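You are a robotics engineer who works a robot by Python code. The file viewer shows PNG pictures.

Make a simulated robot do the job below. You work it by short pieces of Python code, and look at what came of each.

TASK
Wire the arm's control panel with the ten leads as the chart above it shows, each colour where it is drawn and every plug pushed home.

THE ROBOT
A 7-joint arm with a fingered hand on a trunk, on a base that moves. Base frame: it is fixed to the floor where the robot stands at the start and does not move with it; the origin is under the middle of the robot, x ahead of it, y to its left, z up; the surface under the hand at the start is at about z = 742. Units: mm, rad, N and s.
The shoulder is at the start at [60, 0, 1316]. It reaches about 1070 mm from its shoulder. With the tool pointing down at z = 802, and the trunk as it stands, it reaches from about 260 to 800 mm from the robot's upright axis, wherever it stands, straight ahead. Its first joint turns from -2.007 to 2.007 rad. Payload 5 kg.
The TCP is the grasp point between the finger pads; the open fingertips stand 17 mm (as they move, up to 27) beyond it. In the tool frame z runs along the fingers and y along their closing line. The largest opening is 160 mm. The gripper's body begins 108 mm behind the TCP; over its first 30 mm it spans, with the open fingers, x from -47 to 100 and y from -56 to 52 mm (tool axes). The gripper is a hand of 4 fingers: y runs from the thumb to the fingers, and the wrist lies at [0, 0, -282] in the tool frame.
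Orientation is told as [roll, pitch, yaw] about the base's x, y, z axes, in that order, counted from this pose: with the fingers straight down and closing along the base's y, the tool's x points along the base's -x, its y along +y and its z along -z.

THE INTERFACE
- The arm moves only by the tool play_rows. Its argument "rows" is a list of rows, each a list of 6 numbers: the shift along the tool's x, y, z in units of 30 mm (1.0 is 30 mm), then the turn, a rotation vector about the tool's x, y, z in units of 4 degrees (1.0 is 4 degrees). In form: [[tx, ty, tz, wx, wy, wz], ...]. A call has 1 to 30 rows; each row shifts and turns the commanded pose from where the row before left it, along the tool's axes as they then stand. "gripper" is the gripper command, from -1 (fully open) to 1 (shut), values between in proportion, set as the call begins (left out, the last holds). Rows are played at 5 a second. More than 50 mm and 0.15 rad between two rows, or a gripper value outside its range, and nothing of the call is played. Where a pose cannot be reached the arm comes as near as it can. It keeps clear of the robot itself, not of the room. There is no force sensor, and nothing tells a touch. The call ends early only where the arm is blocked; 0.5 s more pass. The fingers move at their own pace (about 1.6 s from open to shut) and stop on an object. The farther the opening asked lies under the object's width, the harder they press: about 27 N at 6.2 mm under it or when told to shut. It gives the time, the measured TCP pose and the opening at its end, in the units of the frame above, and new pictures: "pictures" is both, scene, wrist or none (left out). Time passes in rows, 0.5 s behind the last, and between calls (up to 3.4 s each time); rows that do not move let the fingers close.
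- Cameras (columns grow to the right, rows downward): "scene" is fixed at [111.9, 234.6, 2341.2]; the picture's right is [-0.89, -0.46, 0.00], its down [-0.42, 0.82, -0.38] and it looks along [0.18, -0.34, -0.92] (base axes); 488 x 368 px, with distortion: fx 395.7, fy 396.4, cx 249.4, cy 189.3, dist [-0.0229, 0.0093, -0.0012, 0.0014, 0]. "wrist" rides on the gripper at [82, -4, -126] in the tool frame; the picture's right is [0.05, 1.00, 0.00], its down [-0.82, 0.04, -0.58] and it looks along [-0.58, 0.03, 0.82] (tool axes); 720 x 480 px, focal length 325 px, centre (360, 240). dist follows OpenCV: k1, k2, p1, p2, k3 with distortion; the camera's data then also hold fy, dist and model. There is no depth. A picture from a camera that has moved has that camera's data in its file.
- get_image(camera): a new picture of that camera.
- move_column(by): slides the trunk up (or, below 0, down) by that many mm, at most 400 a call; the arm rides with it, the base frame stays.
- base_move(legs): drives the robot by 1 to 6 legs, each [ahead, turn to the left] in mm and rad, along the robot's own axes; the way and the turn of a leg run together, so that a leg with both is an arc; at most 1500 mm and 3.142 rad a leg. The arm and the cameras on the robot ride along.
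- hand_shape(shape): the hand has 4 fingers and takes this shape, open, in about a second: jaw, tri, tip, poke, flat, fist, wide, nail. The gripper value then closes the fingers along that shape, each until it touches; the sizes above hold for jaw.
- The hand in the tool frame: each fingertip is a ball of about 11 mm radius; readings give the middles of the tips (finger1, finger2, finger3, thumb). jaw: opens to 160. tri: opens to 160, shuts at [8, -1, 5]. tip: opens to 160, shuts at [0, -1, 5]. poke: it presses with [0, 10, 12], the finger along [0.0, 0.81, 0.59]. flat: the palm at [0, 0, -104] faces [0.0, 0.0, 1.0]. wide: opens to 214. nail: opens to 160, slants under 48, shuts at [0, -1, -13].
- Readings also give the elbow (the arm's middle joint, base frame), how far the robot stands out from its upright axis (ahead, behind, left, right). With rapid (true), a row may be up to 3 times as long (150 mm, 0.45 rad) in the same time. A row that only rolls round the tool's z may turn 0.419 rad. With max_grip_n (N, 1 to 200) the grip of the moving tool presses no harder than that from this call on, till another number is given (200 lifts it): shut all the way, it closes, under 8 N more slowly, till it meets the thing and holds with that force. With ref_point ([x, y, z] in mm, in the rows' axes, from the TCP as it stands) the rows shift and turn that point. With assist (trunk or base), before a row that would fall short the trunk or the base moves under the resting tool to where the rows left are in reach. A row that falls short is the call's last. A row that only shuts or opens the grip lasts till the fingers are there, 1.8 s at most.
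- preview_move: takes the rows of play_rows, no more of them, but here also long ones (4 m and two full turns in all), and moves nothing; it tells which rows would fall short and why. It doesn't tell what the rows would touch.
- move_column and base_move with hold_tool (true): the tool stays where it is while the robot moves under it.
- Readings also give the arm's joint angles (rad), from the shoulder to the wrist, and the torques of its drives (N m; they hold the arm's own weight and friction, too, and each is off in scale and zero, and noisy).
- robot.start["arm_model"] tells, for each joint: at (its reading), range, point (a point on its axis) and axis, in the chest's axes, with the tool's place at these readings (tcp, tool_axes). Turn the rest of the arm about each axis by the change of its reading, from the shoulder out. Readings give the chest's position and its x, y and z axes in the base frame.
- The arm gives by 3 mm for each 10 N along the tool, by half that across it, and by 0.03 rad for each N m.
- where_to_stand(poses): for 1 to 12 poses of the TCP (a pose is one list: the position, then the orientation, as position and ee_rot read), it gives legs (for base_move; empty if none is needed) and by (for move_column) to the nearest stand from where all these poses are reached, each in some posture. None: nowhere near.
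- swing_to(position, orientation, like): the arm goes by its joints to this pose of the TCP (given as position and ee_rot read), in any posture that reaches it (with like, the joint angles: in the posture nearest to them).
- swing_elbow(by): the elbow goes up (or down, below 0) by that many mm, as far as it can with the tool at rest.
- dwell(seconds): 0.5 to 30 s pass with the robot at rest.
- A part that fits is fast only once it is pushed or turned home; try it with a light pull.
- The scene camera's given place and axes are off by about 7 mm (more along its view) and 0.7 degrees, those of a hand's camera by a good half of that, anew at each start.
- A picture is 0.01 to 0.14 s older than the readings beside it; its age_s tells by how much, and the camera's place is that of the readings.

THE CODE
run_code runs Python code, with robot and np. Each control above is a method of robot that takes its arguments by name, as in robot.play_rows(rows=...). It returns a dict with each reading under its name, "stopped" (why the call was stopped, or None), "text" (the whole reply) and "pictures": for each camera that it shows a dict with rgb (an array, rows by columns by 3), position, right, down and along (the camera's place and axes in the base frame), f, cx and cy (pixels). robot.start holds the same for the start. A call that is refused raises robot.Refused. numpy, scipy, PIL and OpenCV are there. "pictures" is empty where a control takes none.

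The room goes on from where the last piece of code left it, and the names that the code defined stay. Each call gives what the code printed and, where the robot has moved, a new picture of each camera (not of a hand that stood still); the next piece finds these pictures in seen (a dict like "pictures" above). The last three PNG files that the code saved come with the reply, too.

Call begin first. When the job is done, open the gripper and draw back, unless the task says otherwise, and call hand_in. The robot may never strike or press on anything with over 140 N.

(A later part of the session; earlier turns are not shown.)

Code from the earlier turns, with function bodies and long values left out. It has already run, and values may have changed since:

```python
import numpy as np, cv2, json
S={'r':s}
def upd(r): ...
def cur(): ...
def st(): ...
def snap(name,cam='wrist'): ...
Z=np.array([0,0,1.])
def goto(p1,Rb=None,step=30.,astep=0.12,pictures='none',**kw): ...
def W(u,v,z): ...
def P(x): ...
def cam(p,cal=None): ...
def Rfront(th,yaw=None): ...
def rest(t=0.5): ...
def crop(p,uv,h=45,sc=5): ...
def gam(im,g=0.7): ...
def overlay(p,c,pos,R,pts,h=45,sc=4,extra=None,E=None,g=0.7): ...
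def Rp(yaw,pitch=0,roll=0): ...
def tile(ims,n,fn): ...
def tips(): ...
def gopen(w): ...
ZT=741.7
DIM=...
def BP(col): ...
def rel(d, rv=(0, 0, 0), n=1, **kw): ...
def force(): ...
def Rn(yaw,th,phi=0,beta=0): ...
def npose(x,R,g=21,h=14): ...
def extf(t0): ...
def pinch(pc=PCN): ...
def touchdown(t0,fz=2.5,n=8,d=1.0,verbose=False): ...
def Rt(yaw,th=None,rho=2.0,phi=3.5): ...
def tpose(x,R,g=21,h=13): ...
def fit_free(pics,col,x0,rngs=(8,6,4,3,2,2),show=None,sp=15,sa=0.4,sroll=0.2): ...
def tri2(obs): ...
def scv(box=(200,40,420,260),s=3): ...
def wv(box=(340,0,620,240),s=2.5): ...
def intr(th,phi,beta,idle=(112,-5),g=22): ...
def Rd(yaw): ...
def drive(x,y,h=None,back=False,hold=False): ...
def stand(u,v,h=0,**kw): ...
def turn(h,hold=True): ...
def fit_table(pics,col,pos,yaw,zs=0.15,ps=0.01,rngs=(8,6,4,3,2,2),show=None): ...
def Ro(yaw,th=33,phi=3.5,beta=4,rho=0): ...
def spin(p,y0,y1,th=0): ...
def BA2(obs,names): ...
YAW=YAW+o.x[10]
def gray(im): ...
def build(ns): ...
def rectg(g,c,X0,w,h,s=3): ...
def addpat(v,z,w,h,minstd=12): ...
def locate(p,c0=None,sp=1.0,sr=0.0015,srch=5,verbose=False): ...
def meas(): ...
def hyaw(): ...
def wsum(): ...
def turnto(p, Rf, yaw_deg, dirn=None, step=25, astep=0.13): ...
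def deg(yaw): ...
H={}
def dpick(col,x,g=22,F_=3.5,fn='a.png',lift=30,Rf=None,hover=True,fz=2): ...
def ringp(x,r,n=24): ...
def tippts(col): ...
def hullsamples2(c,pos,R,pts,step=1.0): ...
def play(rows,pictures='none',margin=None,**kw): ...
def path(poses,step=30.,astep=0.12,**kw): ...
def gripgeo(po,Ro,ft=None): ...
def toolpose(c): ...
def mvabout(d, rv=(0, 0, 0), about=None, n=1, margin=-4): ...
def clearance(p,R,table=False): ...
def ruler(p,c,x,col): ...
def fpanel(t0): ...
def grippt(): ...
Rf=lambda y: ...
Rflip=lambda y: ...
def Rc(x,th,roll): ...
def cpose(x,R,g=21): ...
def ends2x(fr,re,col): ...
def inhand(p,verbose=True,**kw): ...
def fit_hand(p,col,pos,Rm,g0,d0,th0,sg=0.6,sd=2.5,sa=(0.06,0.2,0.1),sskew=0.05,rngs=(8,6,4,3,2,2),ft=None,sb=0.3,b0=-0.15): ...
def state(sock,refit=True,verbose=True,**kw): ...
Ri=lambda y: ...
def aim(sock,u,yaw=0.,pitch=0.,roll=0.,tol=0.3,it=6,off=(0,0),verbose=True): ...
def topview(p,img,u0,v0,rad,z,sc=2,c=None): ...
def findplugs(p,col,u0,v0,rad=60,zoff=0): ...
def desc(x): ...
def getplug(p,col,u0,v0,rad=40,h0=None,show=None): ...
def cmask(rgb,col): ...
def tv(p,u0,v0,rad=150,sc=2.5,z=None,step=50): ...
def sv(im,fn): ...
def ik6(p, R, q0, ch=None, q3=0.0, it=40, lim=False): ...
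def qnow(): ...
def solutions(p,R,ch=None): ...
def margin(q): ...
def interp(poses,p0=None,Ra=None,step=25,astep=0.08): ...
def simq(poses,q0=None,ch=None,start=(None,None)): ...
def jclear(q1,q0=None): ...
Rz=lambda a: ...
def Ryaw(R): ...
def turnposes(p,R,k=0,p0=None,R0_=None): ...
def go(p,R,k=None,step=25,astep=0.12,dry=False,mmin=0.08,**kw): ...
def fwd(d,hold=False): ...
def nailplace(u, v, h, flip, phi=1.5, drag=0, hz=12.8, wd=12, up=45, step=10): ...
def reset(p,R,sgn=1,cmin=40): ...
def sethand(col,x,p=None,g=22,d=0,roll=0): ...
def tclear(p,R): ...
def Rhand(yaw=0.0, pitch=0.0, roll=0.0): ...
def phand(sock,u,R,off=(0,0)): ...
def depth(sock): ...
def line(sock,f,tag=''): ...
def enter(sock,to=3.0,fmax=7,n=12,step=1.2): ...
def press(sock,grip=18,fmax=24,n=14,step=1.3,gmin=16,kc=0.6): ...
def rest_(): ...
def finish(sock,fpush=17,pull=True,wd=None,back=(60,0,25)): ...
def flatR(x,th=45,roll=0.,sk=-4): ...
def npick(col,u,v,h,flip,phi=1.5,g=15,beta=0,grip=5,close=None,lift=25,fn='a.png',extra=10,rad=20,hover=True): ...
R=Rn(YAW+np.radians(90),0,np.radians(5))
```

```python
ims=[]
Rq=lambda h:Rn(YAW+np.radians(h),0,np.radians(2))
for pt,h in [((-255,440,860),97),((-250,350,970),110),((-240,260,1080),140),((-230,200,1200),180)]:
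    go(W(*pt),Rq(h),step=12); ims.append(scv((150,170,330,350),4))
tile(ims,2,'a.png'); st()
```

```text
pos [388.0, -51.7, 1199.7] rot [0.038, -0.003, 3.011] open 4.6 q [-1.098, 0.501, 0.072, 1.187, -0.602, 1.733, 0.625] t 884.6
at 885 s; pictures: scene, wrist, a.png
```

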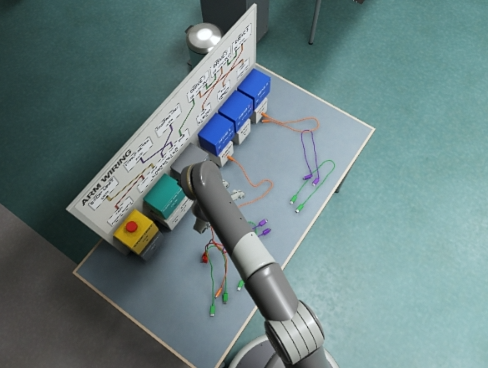

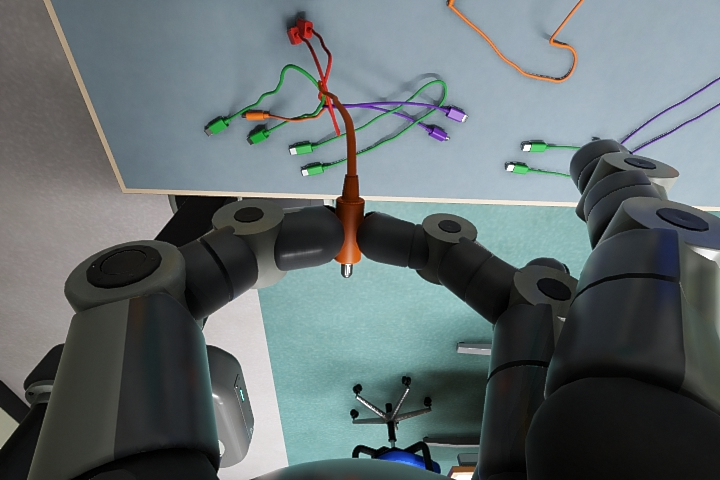

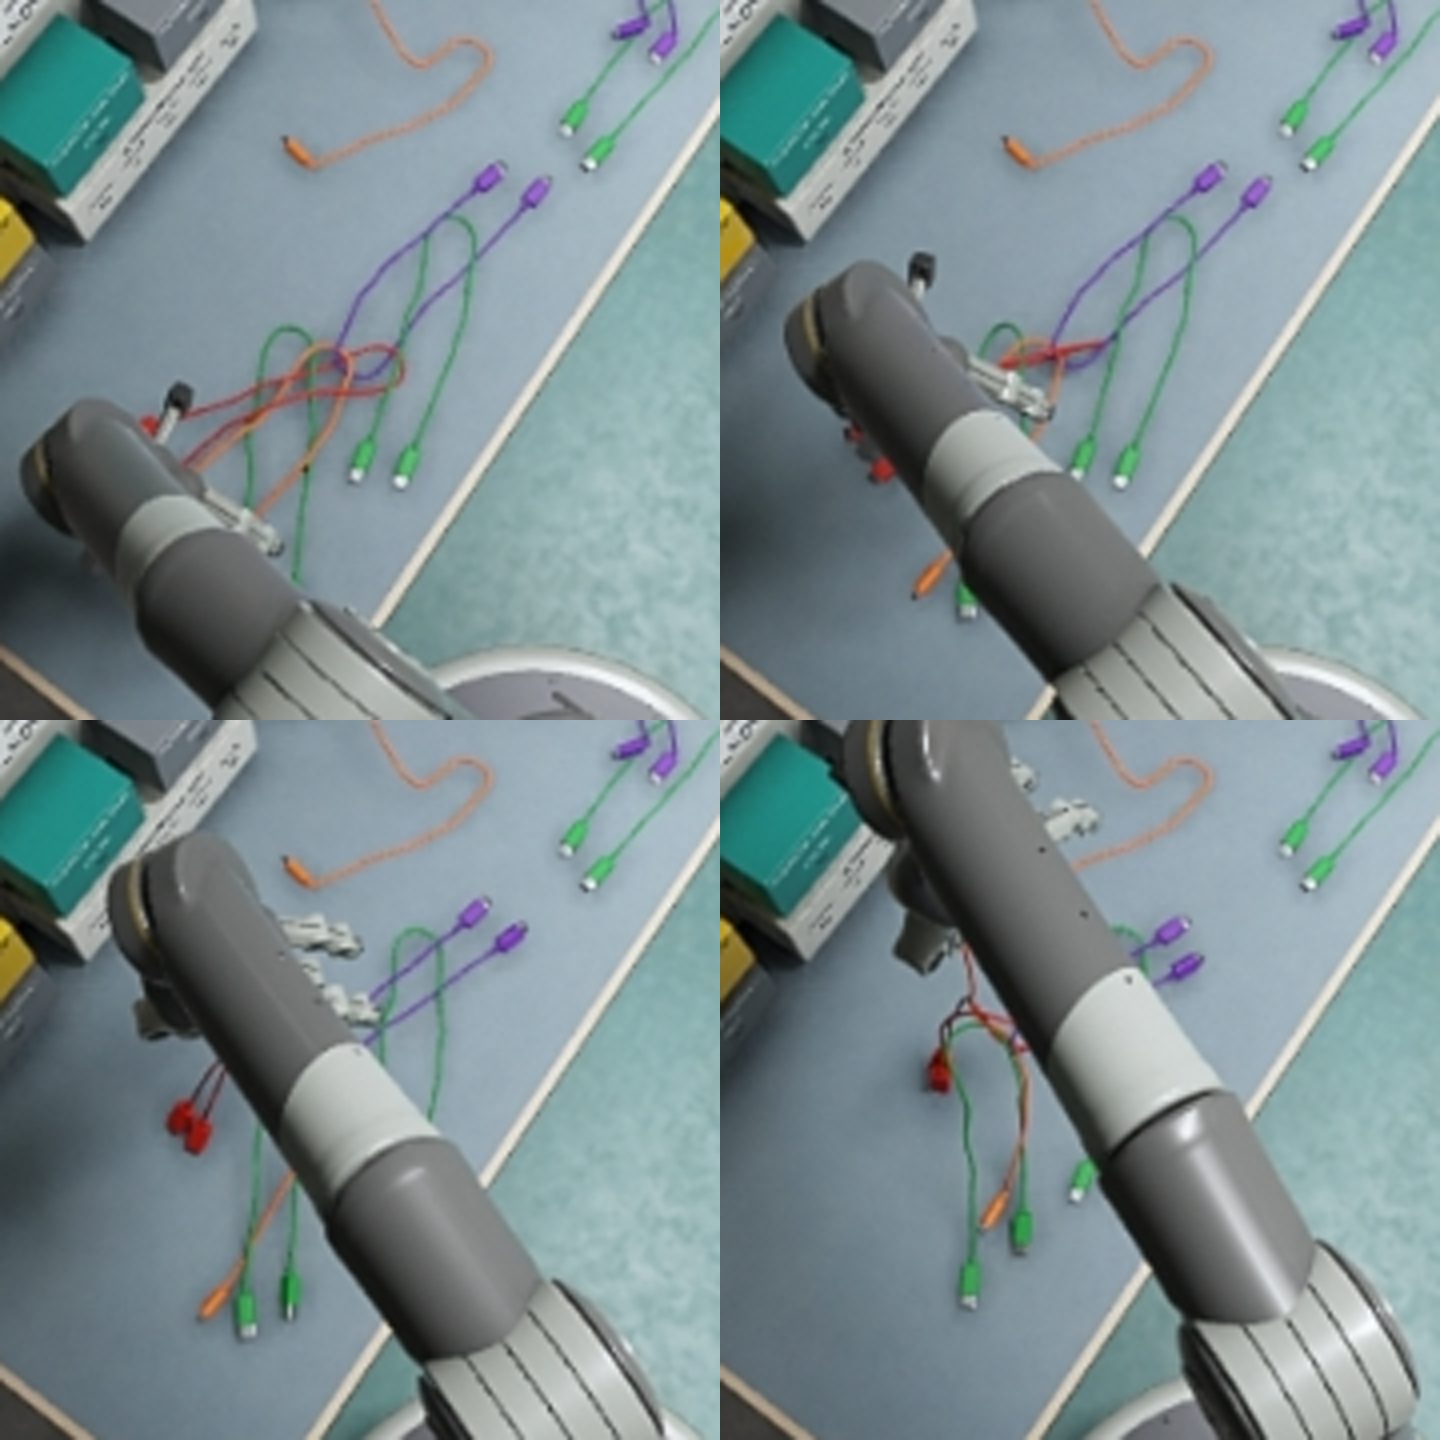

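```python
rest(1.0); sv(wv((190,0,490,200),5),'a.png')
```

```text
at 886 s; pictures: scene, wrist, a.png
```

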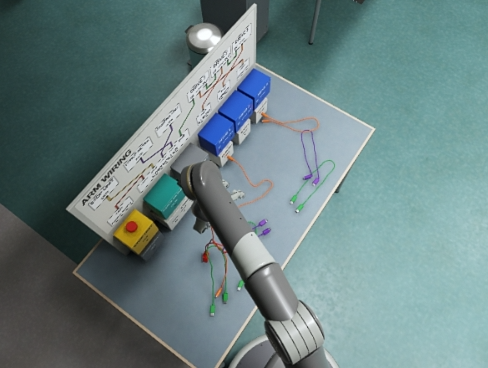

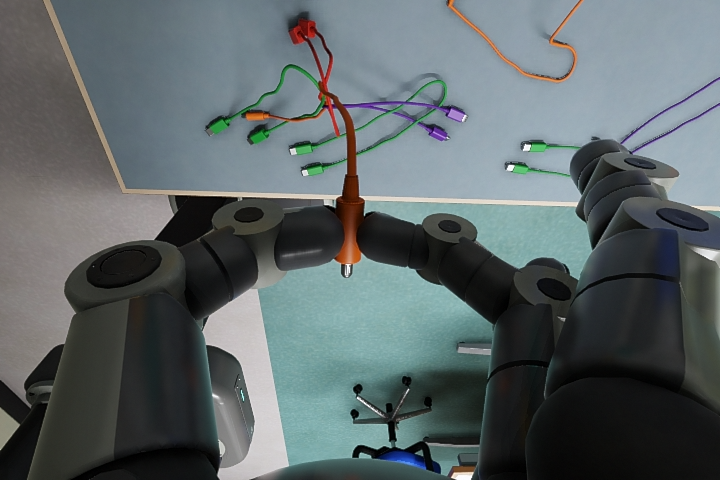

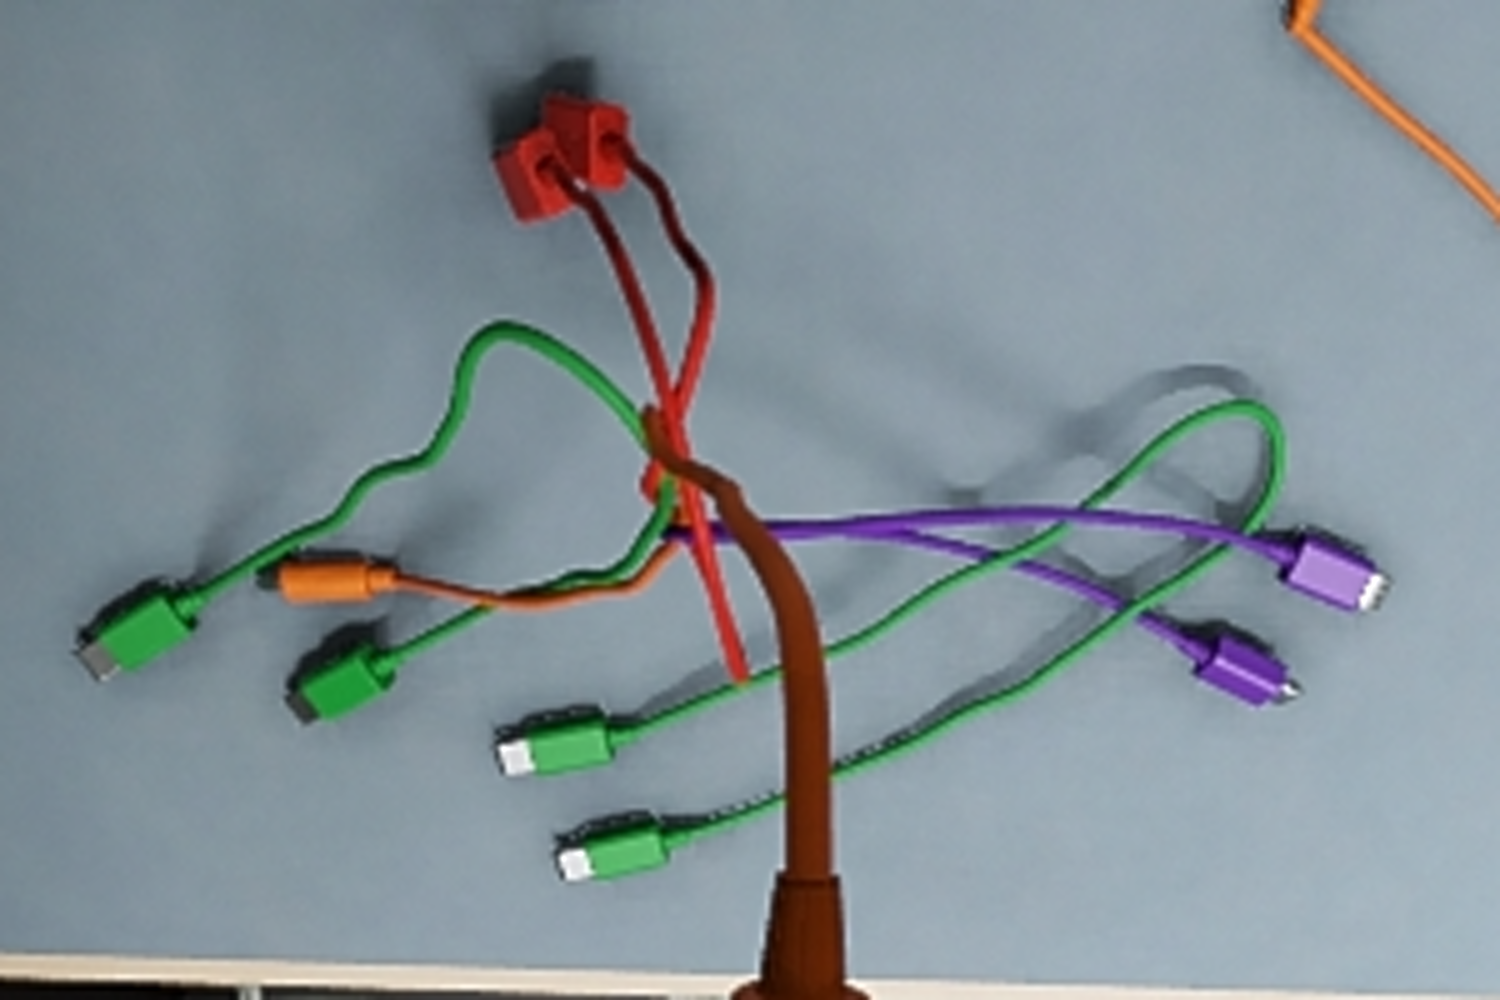

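```python
def jig(d,n=4,rapid=False):
    R=cur()[1]; a=[float(v) for v in R.T@np.array(d,float)/30]+[0,0,0]; b=[-v for v in a]
    return play([b,a]*n,**({'rapid':True} if rapid else {}))
ims=[]
goto(W(-235,215,1260),Rq(180),10); ims.append(wv((190,0,490,200),3))
jig(Z*35,5); rest(); ims.append(wv((190,0,490,200),3))
goto(W(-235,215,1320),Rq(180),10); ims.append(wv((190,0,490,200),3))
jig(Z*35,5); rest(); ims.append(wv((190,0,490,200),3))
tile(ims,2,'a.png'); st()
```

```text
pos [383.1, -36.3, 1319.5] rot [0.033, 0.002, 3.011] open 3.8 q [-1.129, 0.515, 0.054, 0.855, -0.827, 2.19, 0.382] t 896.2
at 896 s; pictures: scene, wrist, a.png
```

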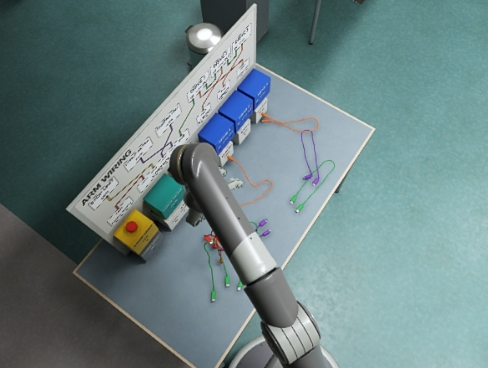

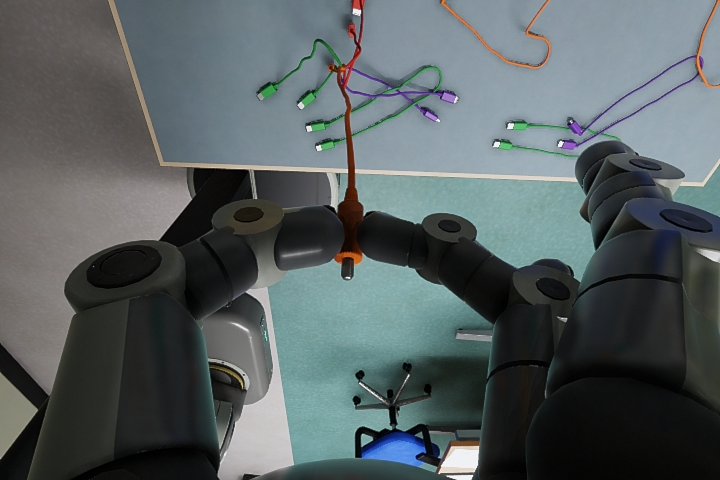

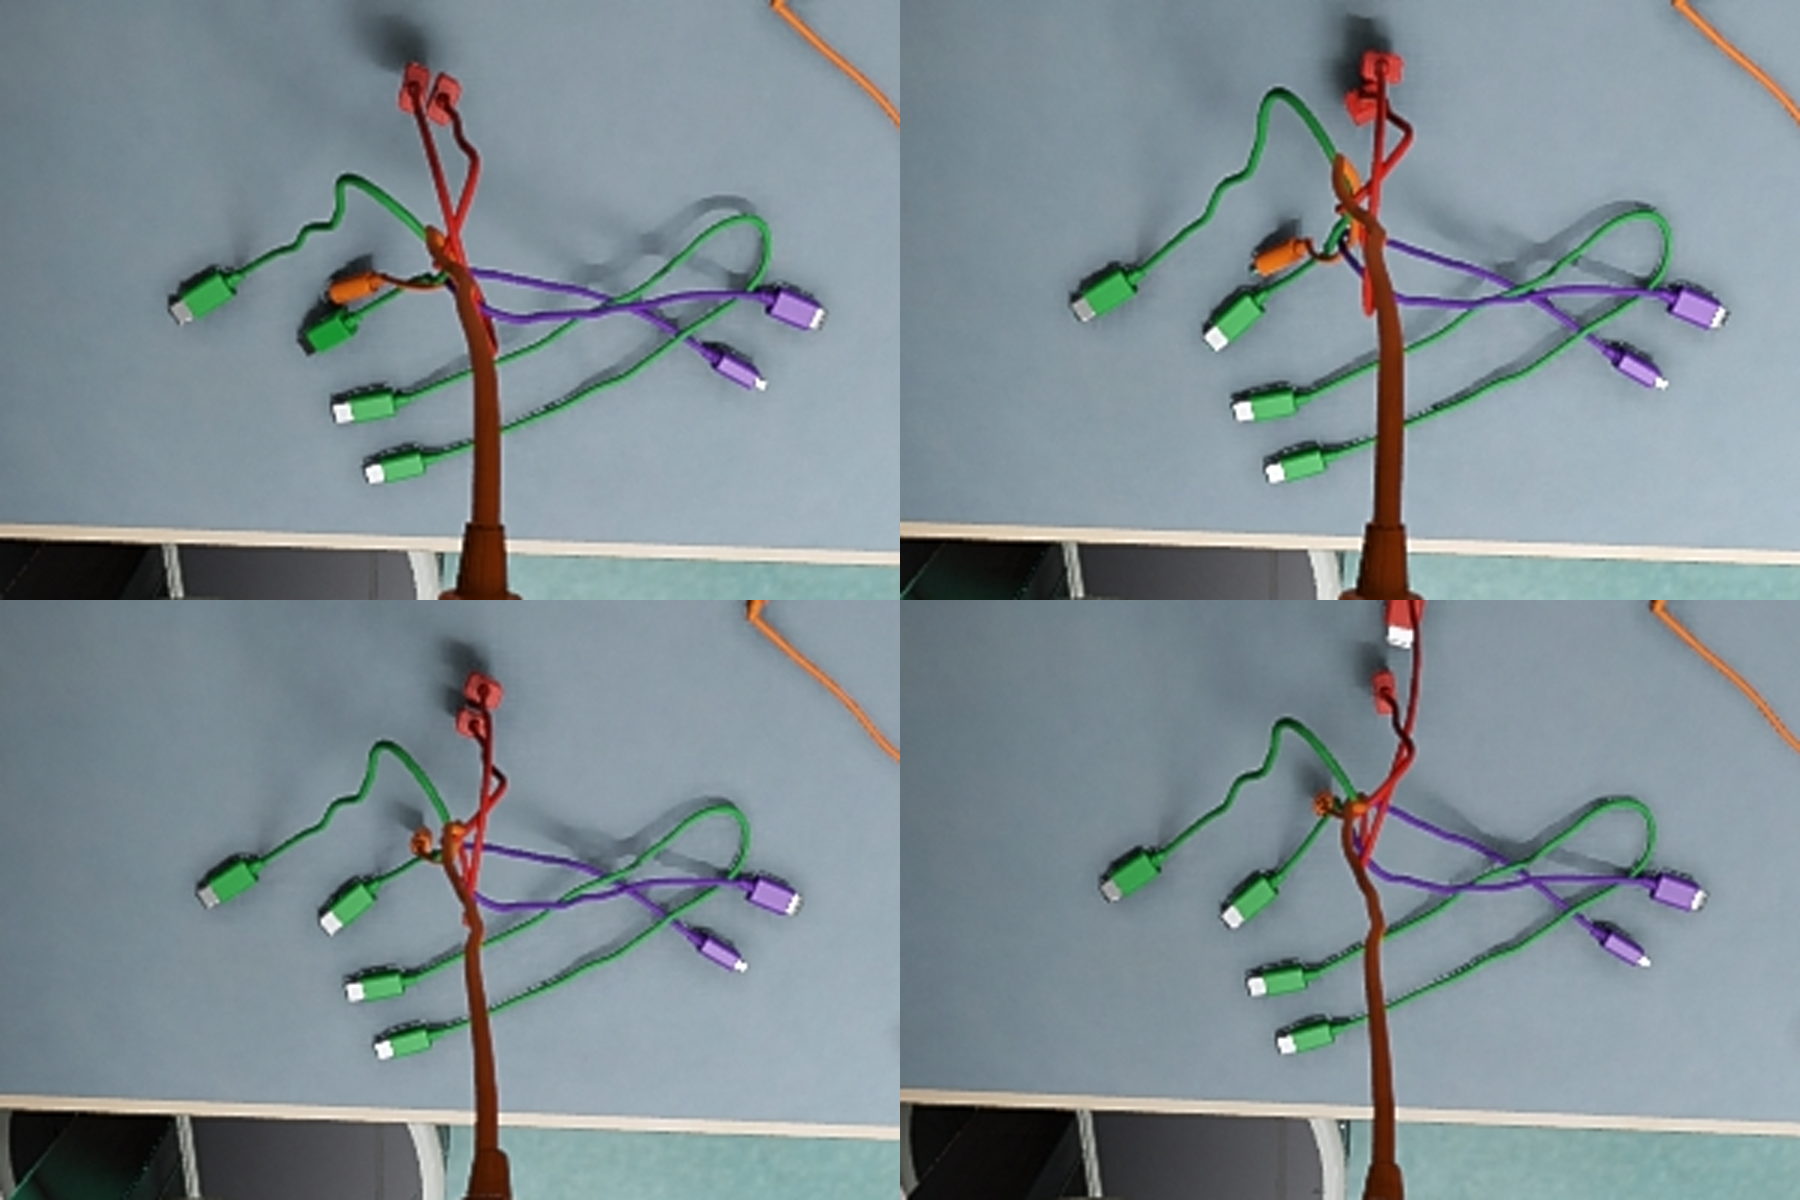

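```python
ims=[]
for i in range(4):
    upd(robot.move_column(by=30)); jig(Z*35,4); rest(); ims.append(wv((230,0,470,160),3.75))
tile(ims,2,'a.png'); st()
```

```text
pos [382.4, -37.2, 1439.7] rot [0.033, 0.002, 3.011] open 4.2 q [-1.119, 0.515, 0.072, 0.859, -0.834, 2.189, 0.386] t 913.0
at 913 s; pictures: scene, wrist, a.png
```

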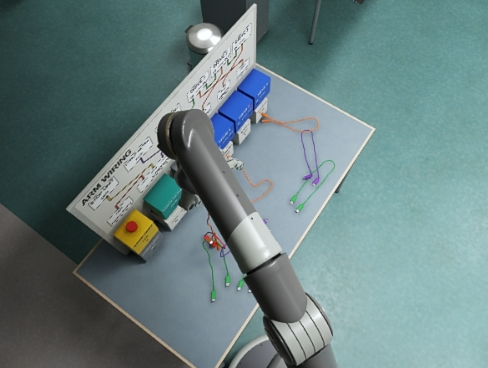

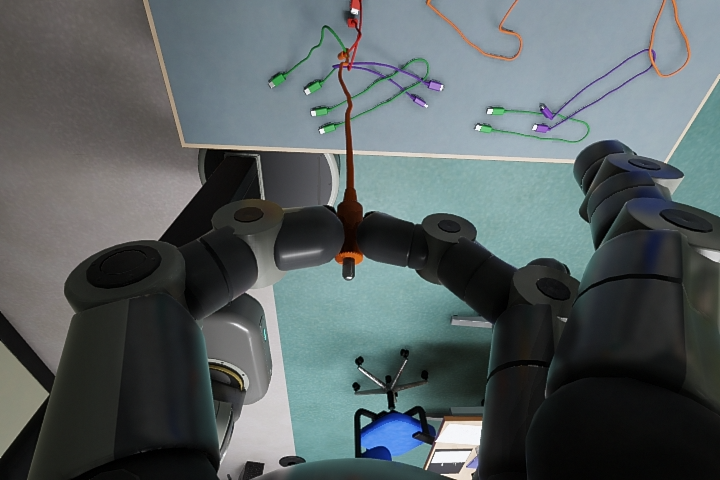

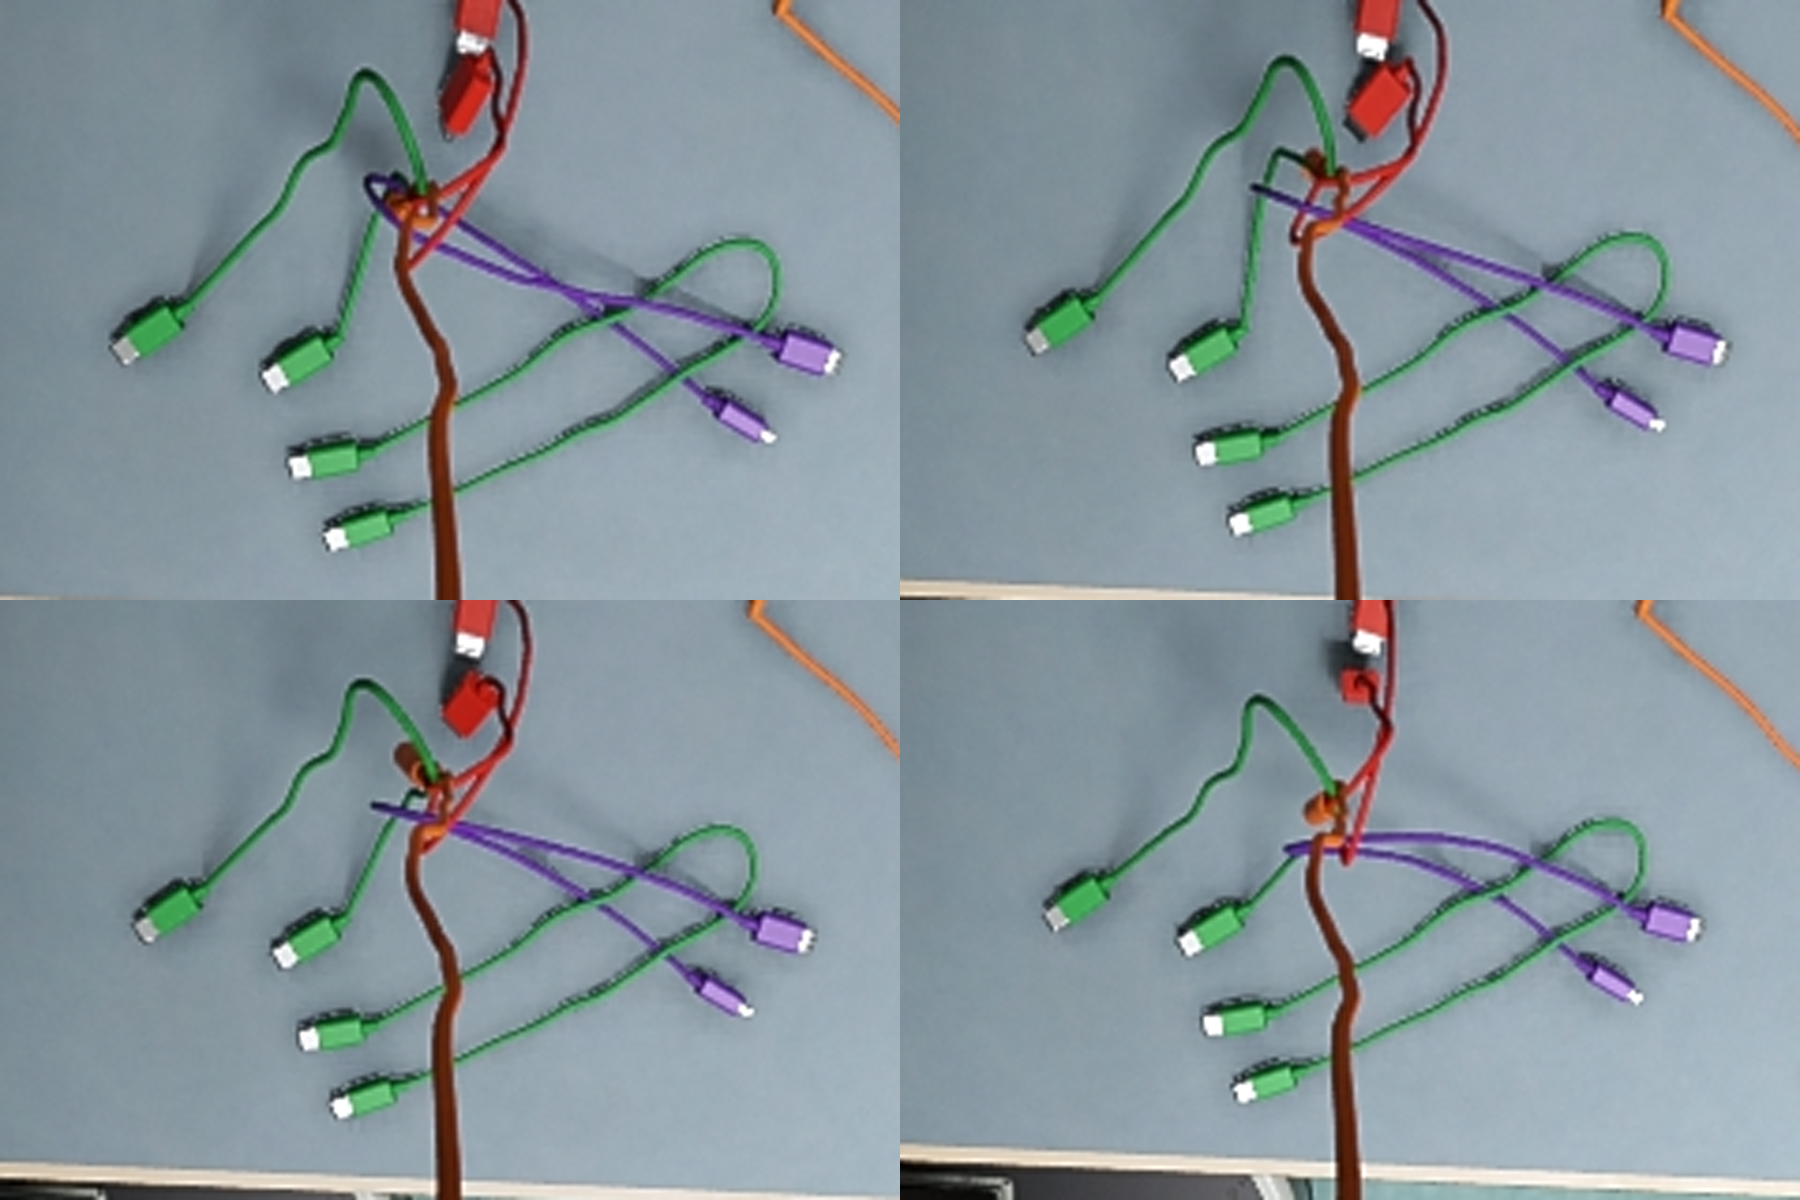

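```python
ims=[]
for i in range(4):
    upd(robot.move_column(by=20)); jig(Z*45,4); rest(1); ims.append(wv((230,0,470,160),3.75))
tile(ims,2,'a.png'); st(); sv(scv((150,170,330,350),5),'b.png')
```

```text
pos [382.0, -33.9, 1518.1] rot [0.027, 0.007, 3.01] open 4.2 q [-1.107, 0.504, 0.093, 0.869, -0.834, 2.18, 0.398] t 930.3
at 931 s; pictures: scene, wrist, a.png, b.png
```

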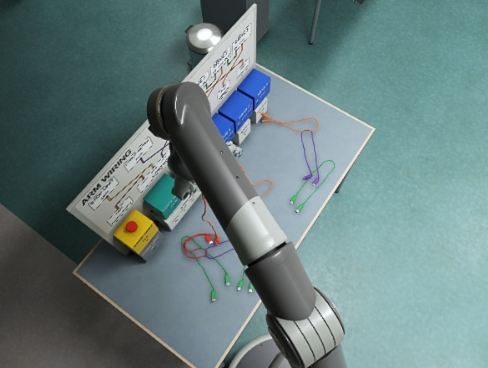

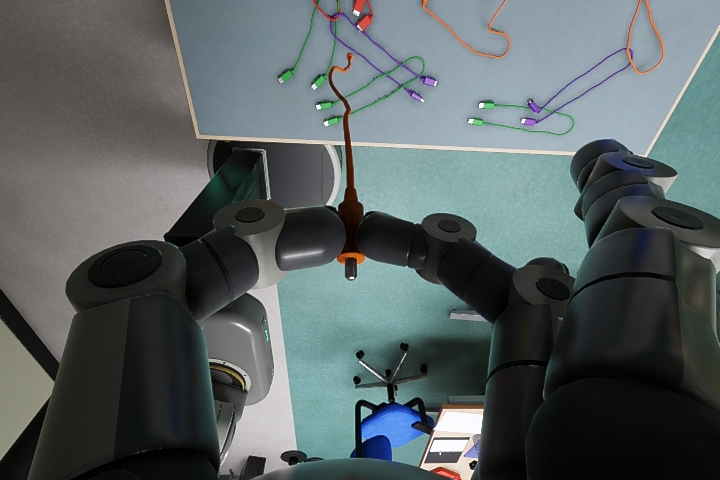

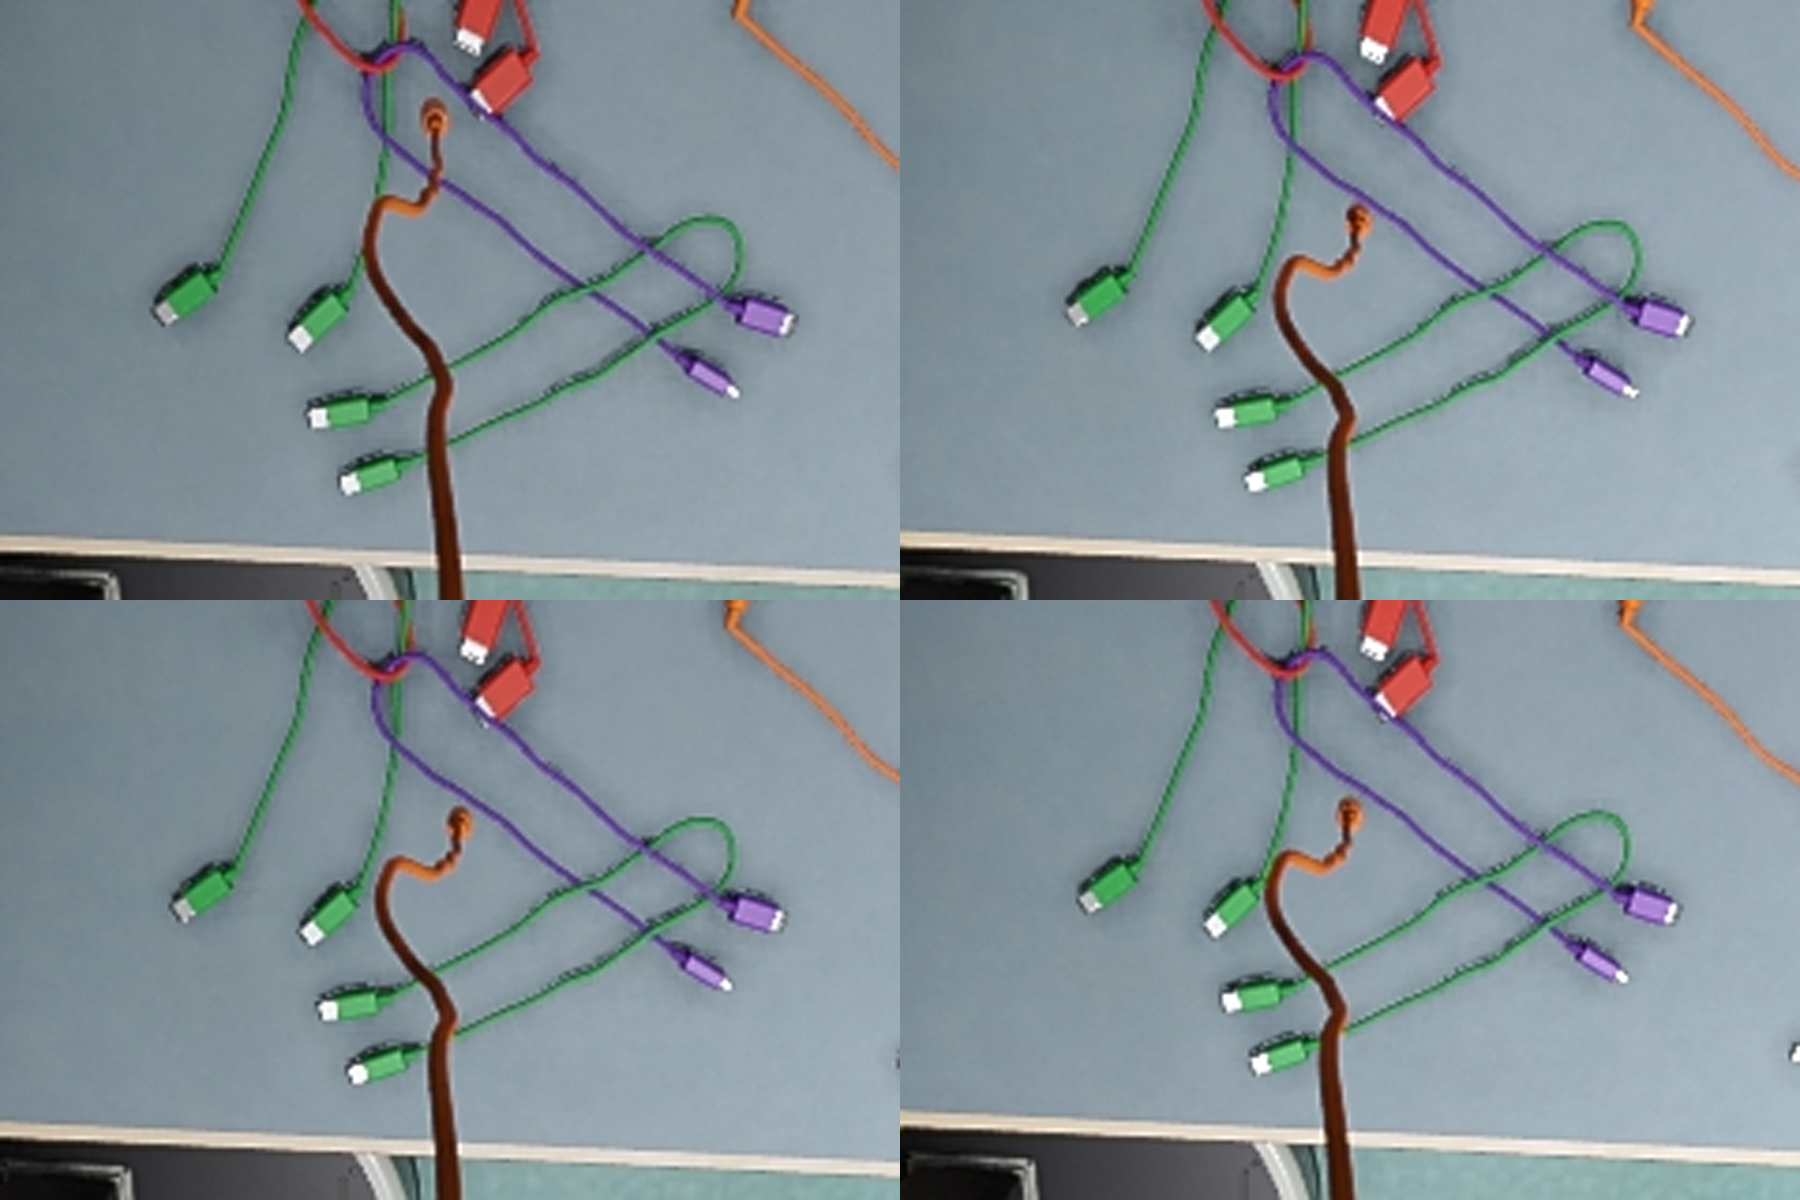

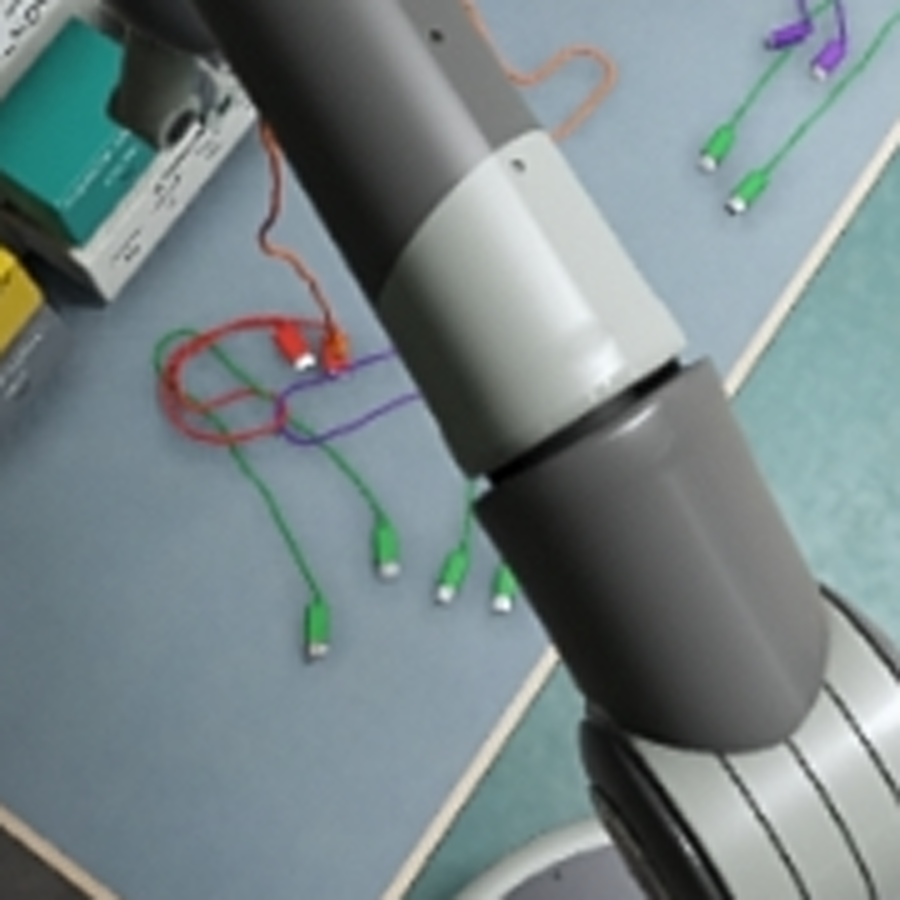

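```python
upd(robot.move_column(by=-120)); fwd(520); rest(1); print(P(cur()[0]))
go(W(-200,-260,1380),Rq(240),step=10); rest(1.5)
ims=[wv((0,0,720,480),1)]
upd(robot.move_column(by=-80)); st(); rest(); ims.append(wv((0,0,720,480),1)); tile(ims,2,'a.png'); print(S['r']['chest position'])
```

```text
base [-794.2    15.15] -91.0 None []
[-246.22 -304.43 1398.9 ]
pos [355.2, -512.3, 1300.4] rot [0.035, 0.001, -2.221] open 3.0 q [-1.115, 0.571, 0.264, 0.831, -0.887, 2.131, -0.494] t 942.9
[-194.0, -162.2, 1167.7]
at 944 s; pictures: scene, wrist, a.png
```

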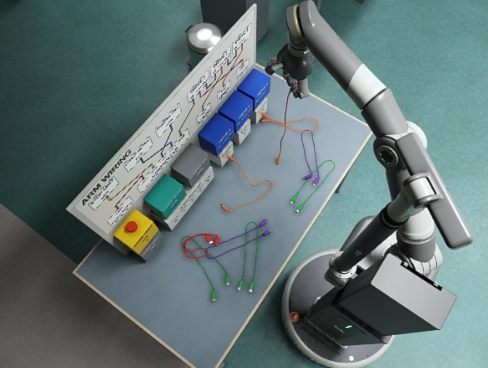

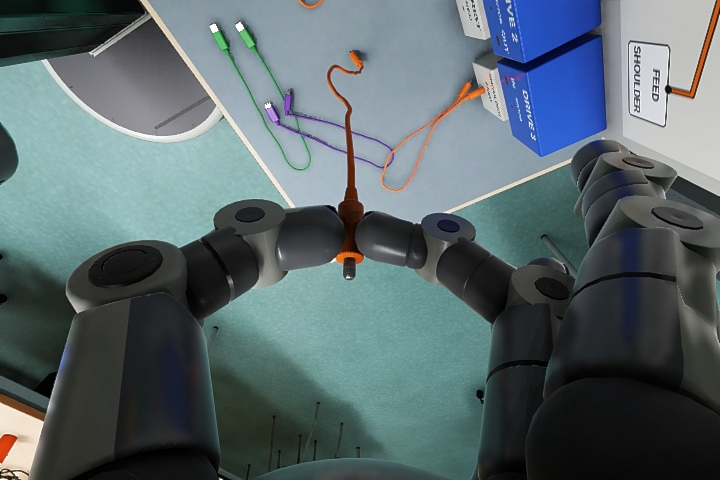

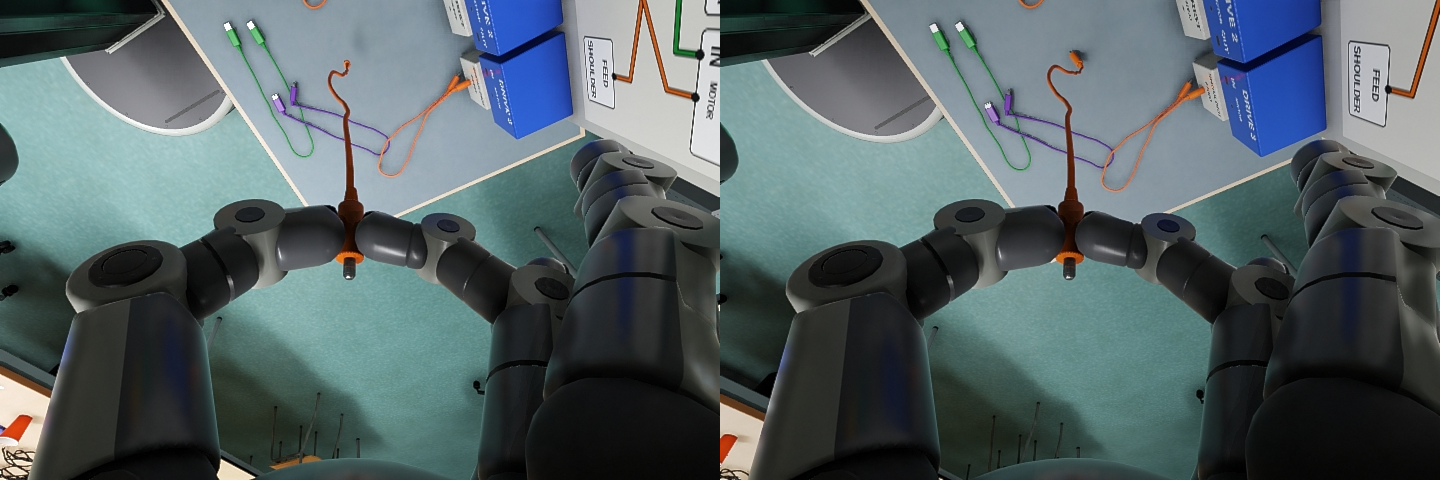

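```python
for pt,h in [((-260,-320,1230),245),((-340,-400,1080),250),((-410,-460,930),255),((-445,-480,810),260)]:
    go(W(*pt),Rq(h),step=14)
rest(); p=snap('e0'); st()
sv(tv(p,-430,-470,120,4,z=ZT,step=20),'a.png')
```

```text
pos [83.7, -699.4, 809.9] rot [0.039, 0.0, -1.874] open 3.1 q [-0.494, 0.827, 0.236, 1.775, -0.443, 0.63, -0.686] t 955.9
at 956 s; pictures: scene, wrist, a.png
```

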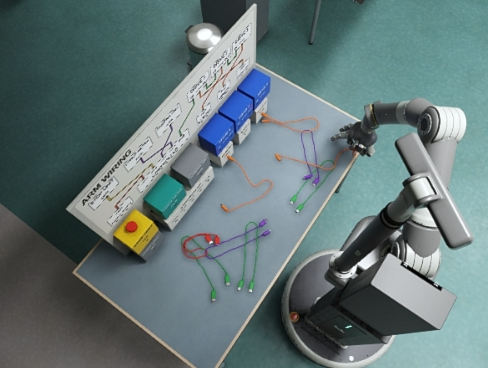

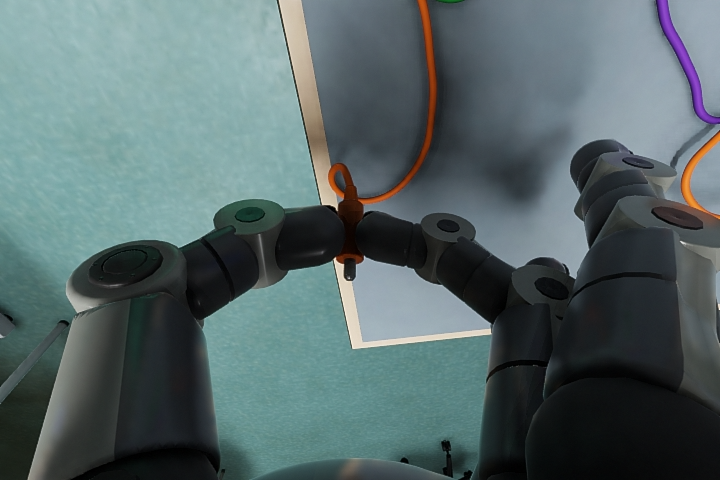

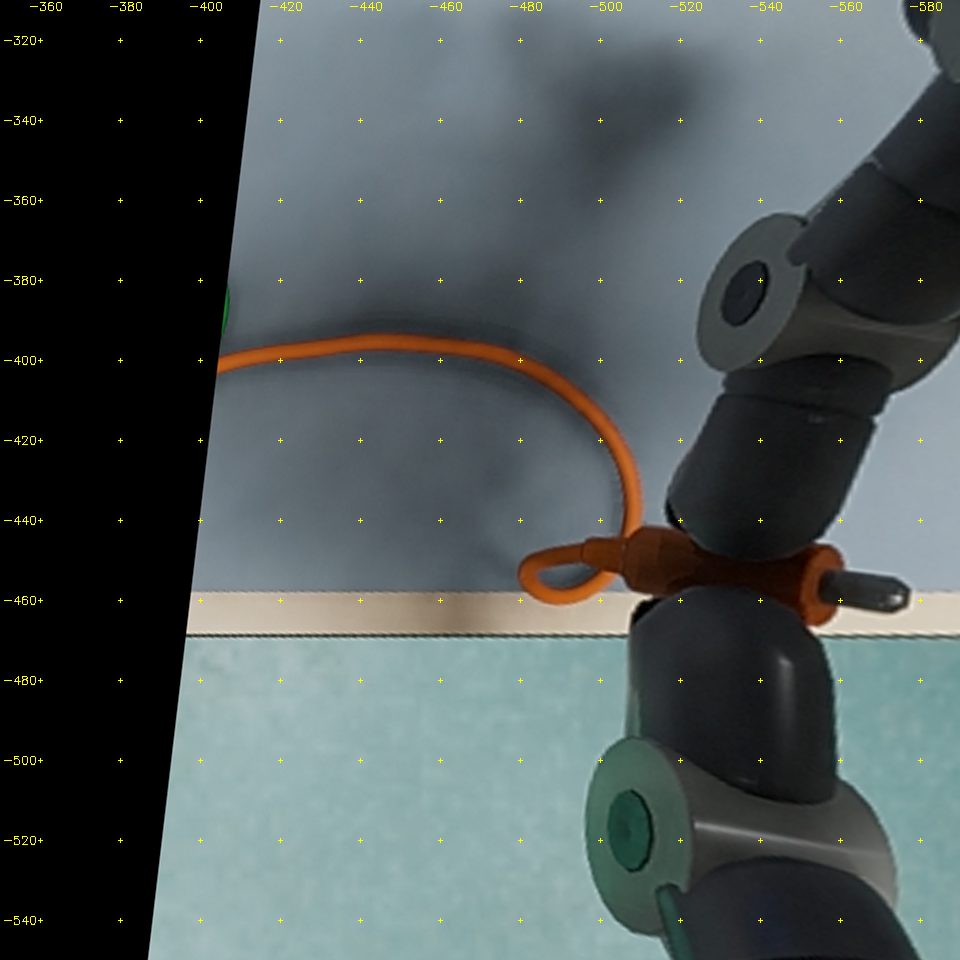

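```python
R=Rn(YAW+np.radians(-95),0,np.radians(9))
goto(W(-455,-545,800),R,8); ims=[wv((200,0,520,300),2)]
goto(W(-457,-570,783),R,6); ims.append(wv((200,0,520,300),2))
tile(ims,2,'a.png'); st()
```

```text
pos [60.9, -784.3, 785.6] rot [0.158, 0.002, -1.781] open 0.0 q [-0.279, 0.983, 0.346, 1.578, -0.449, 0.637, -0.967] t 959.7
at 960 s; pictures: scene, wrist, a.png
```

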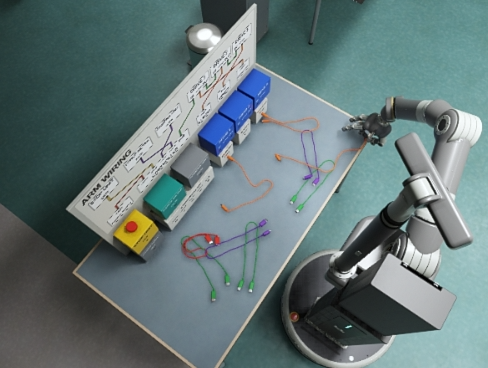

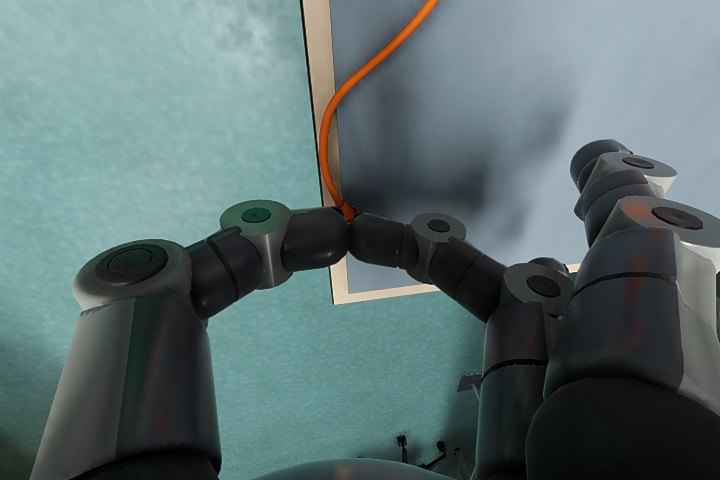

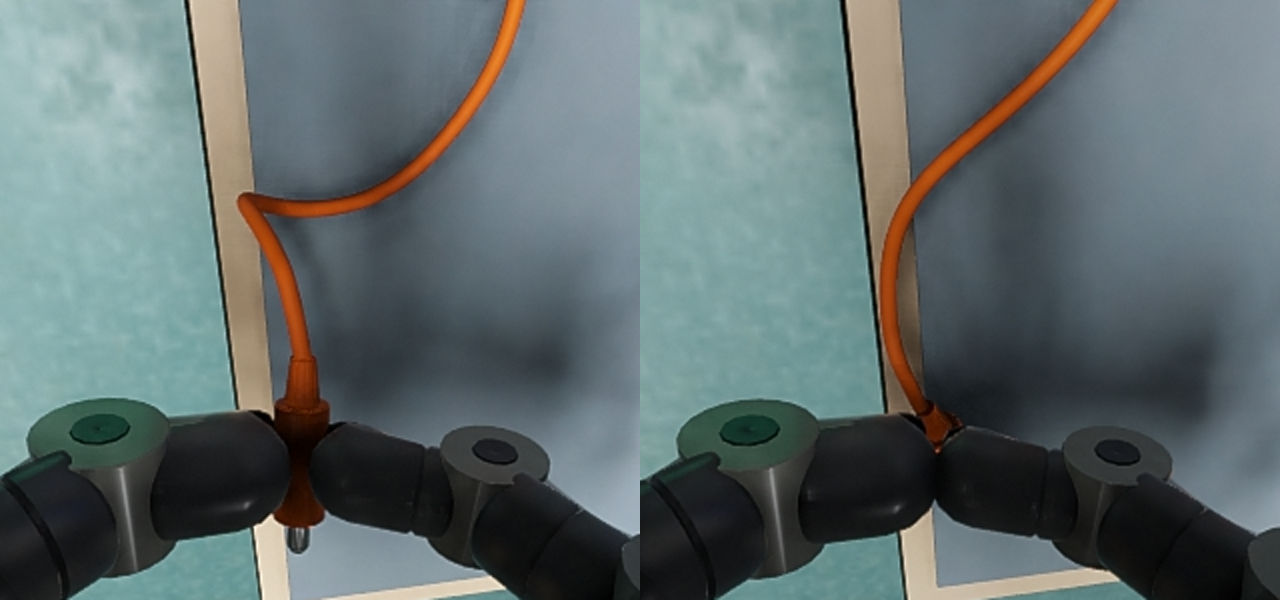

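```python
goto(W(-455,-590,830),Rn(YAW+np.radians(-95),0,np.radians(2)),10); play([[0]*6],gripper=gopen(60)); rest(); p=snap('e0')
sv(tv(p,-440,-560,80,5,z=ZT,step=20),'a.png'); xo=getplug(p,'orange',-455,-585,30)
```

```text
plug orange P [-446.56 -608.63  747.7 ] yaw -64.1 pitch,roll [-0.01  0.  ] bias -0.08 n 61 med 0.16
at 963 s; pictures: scene, wrist, a.png
```

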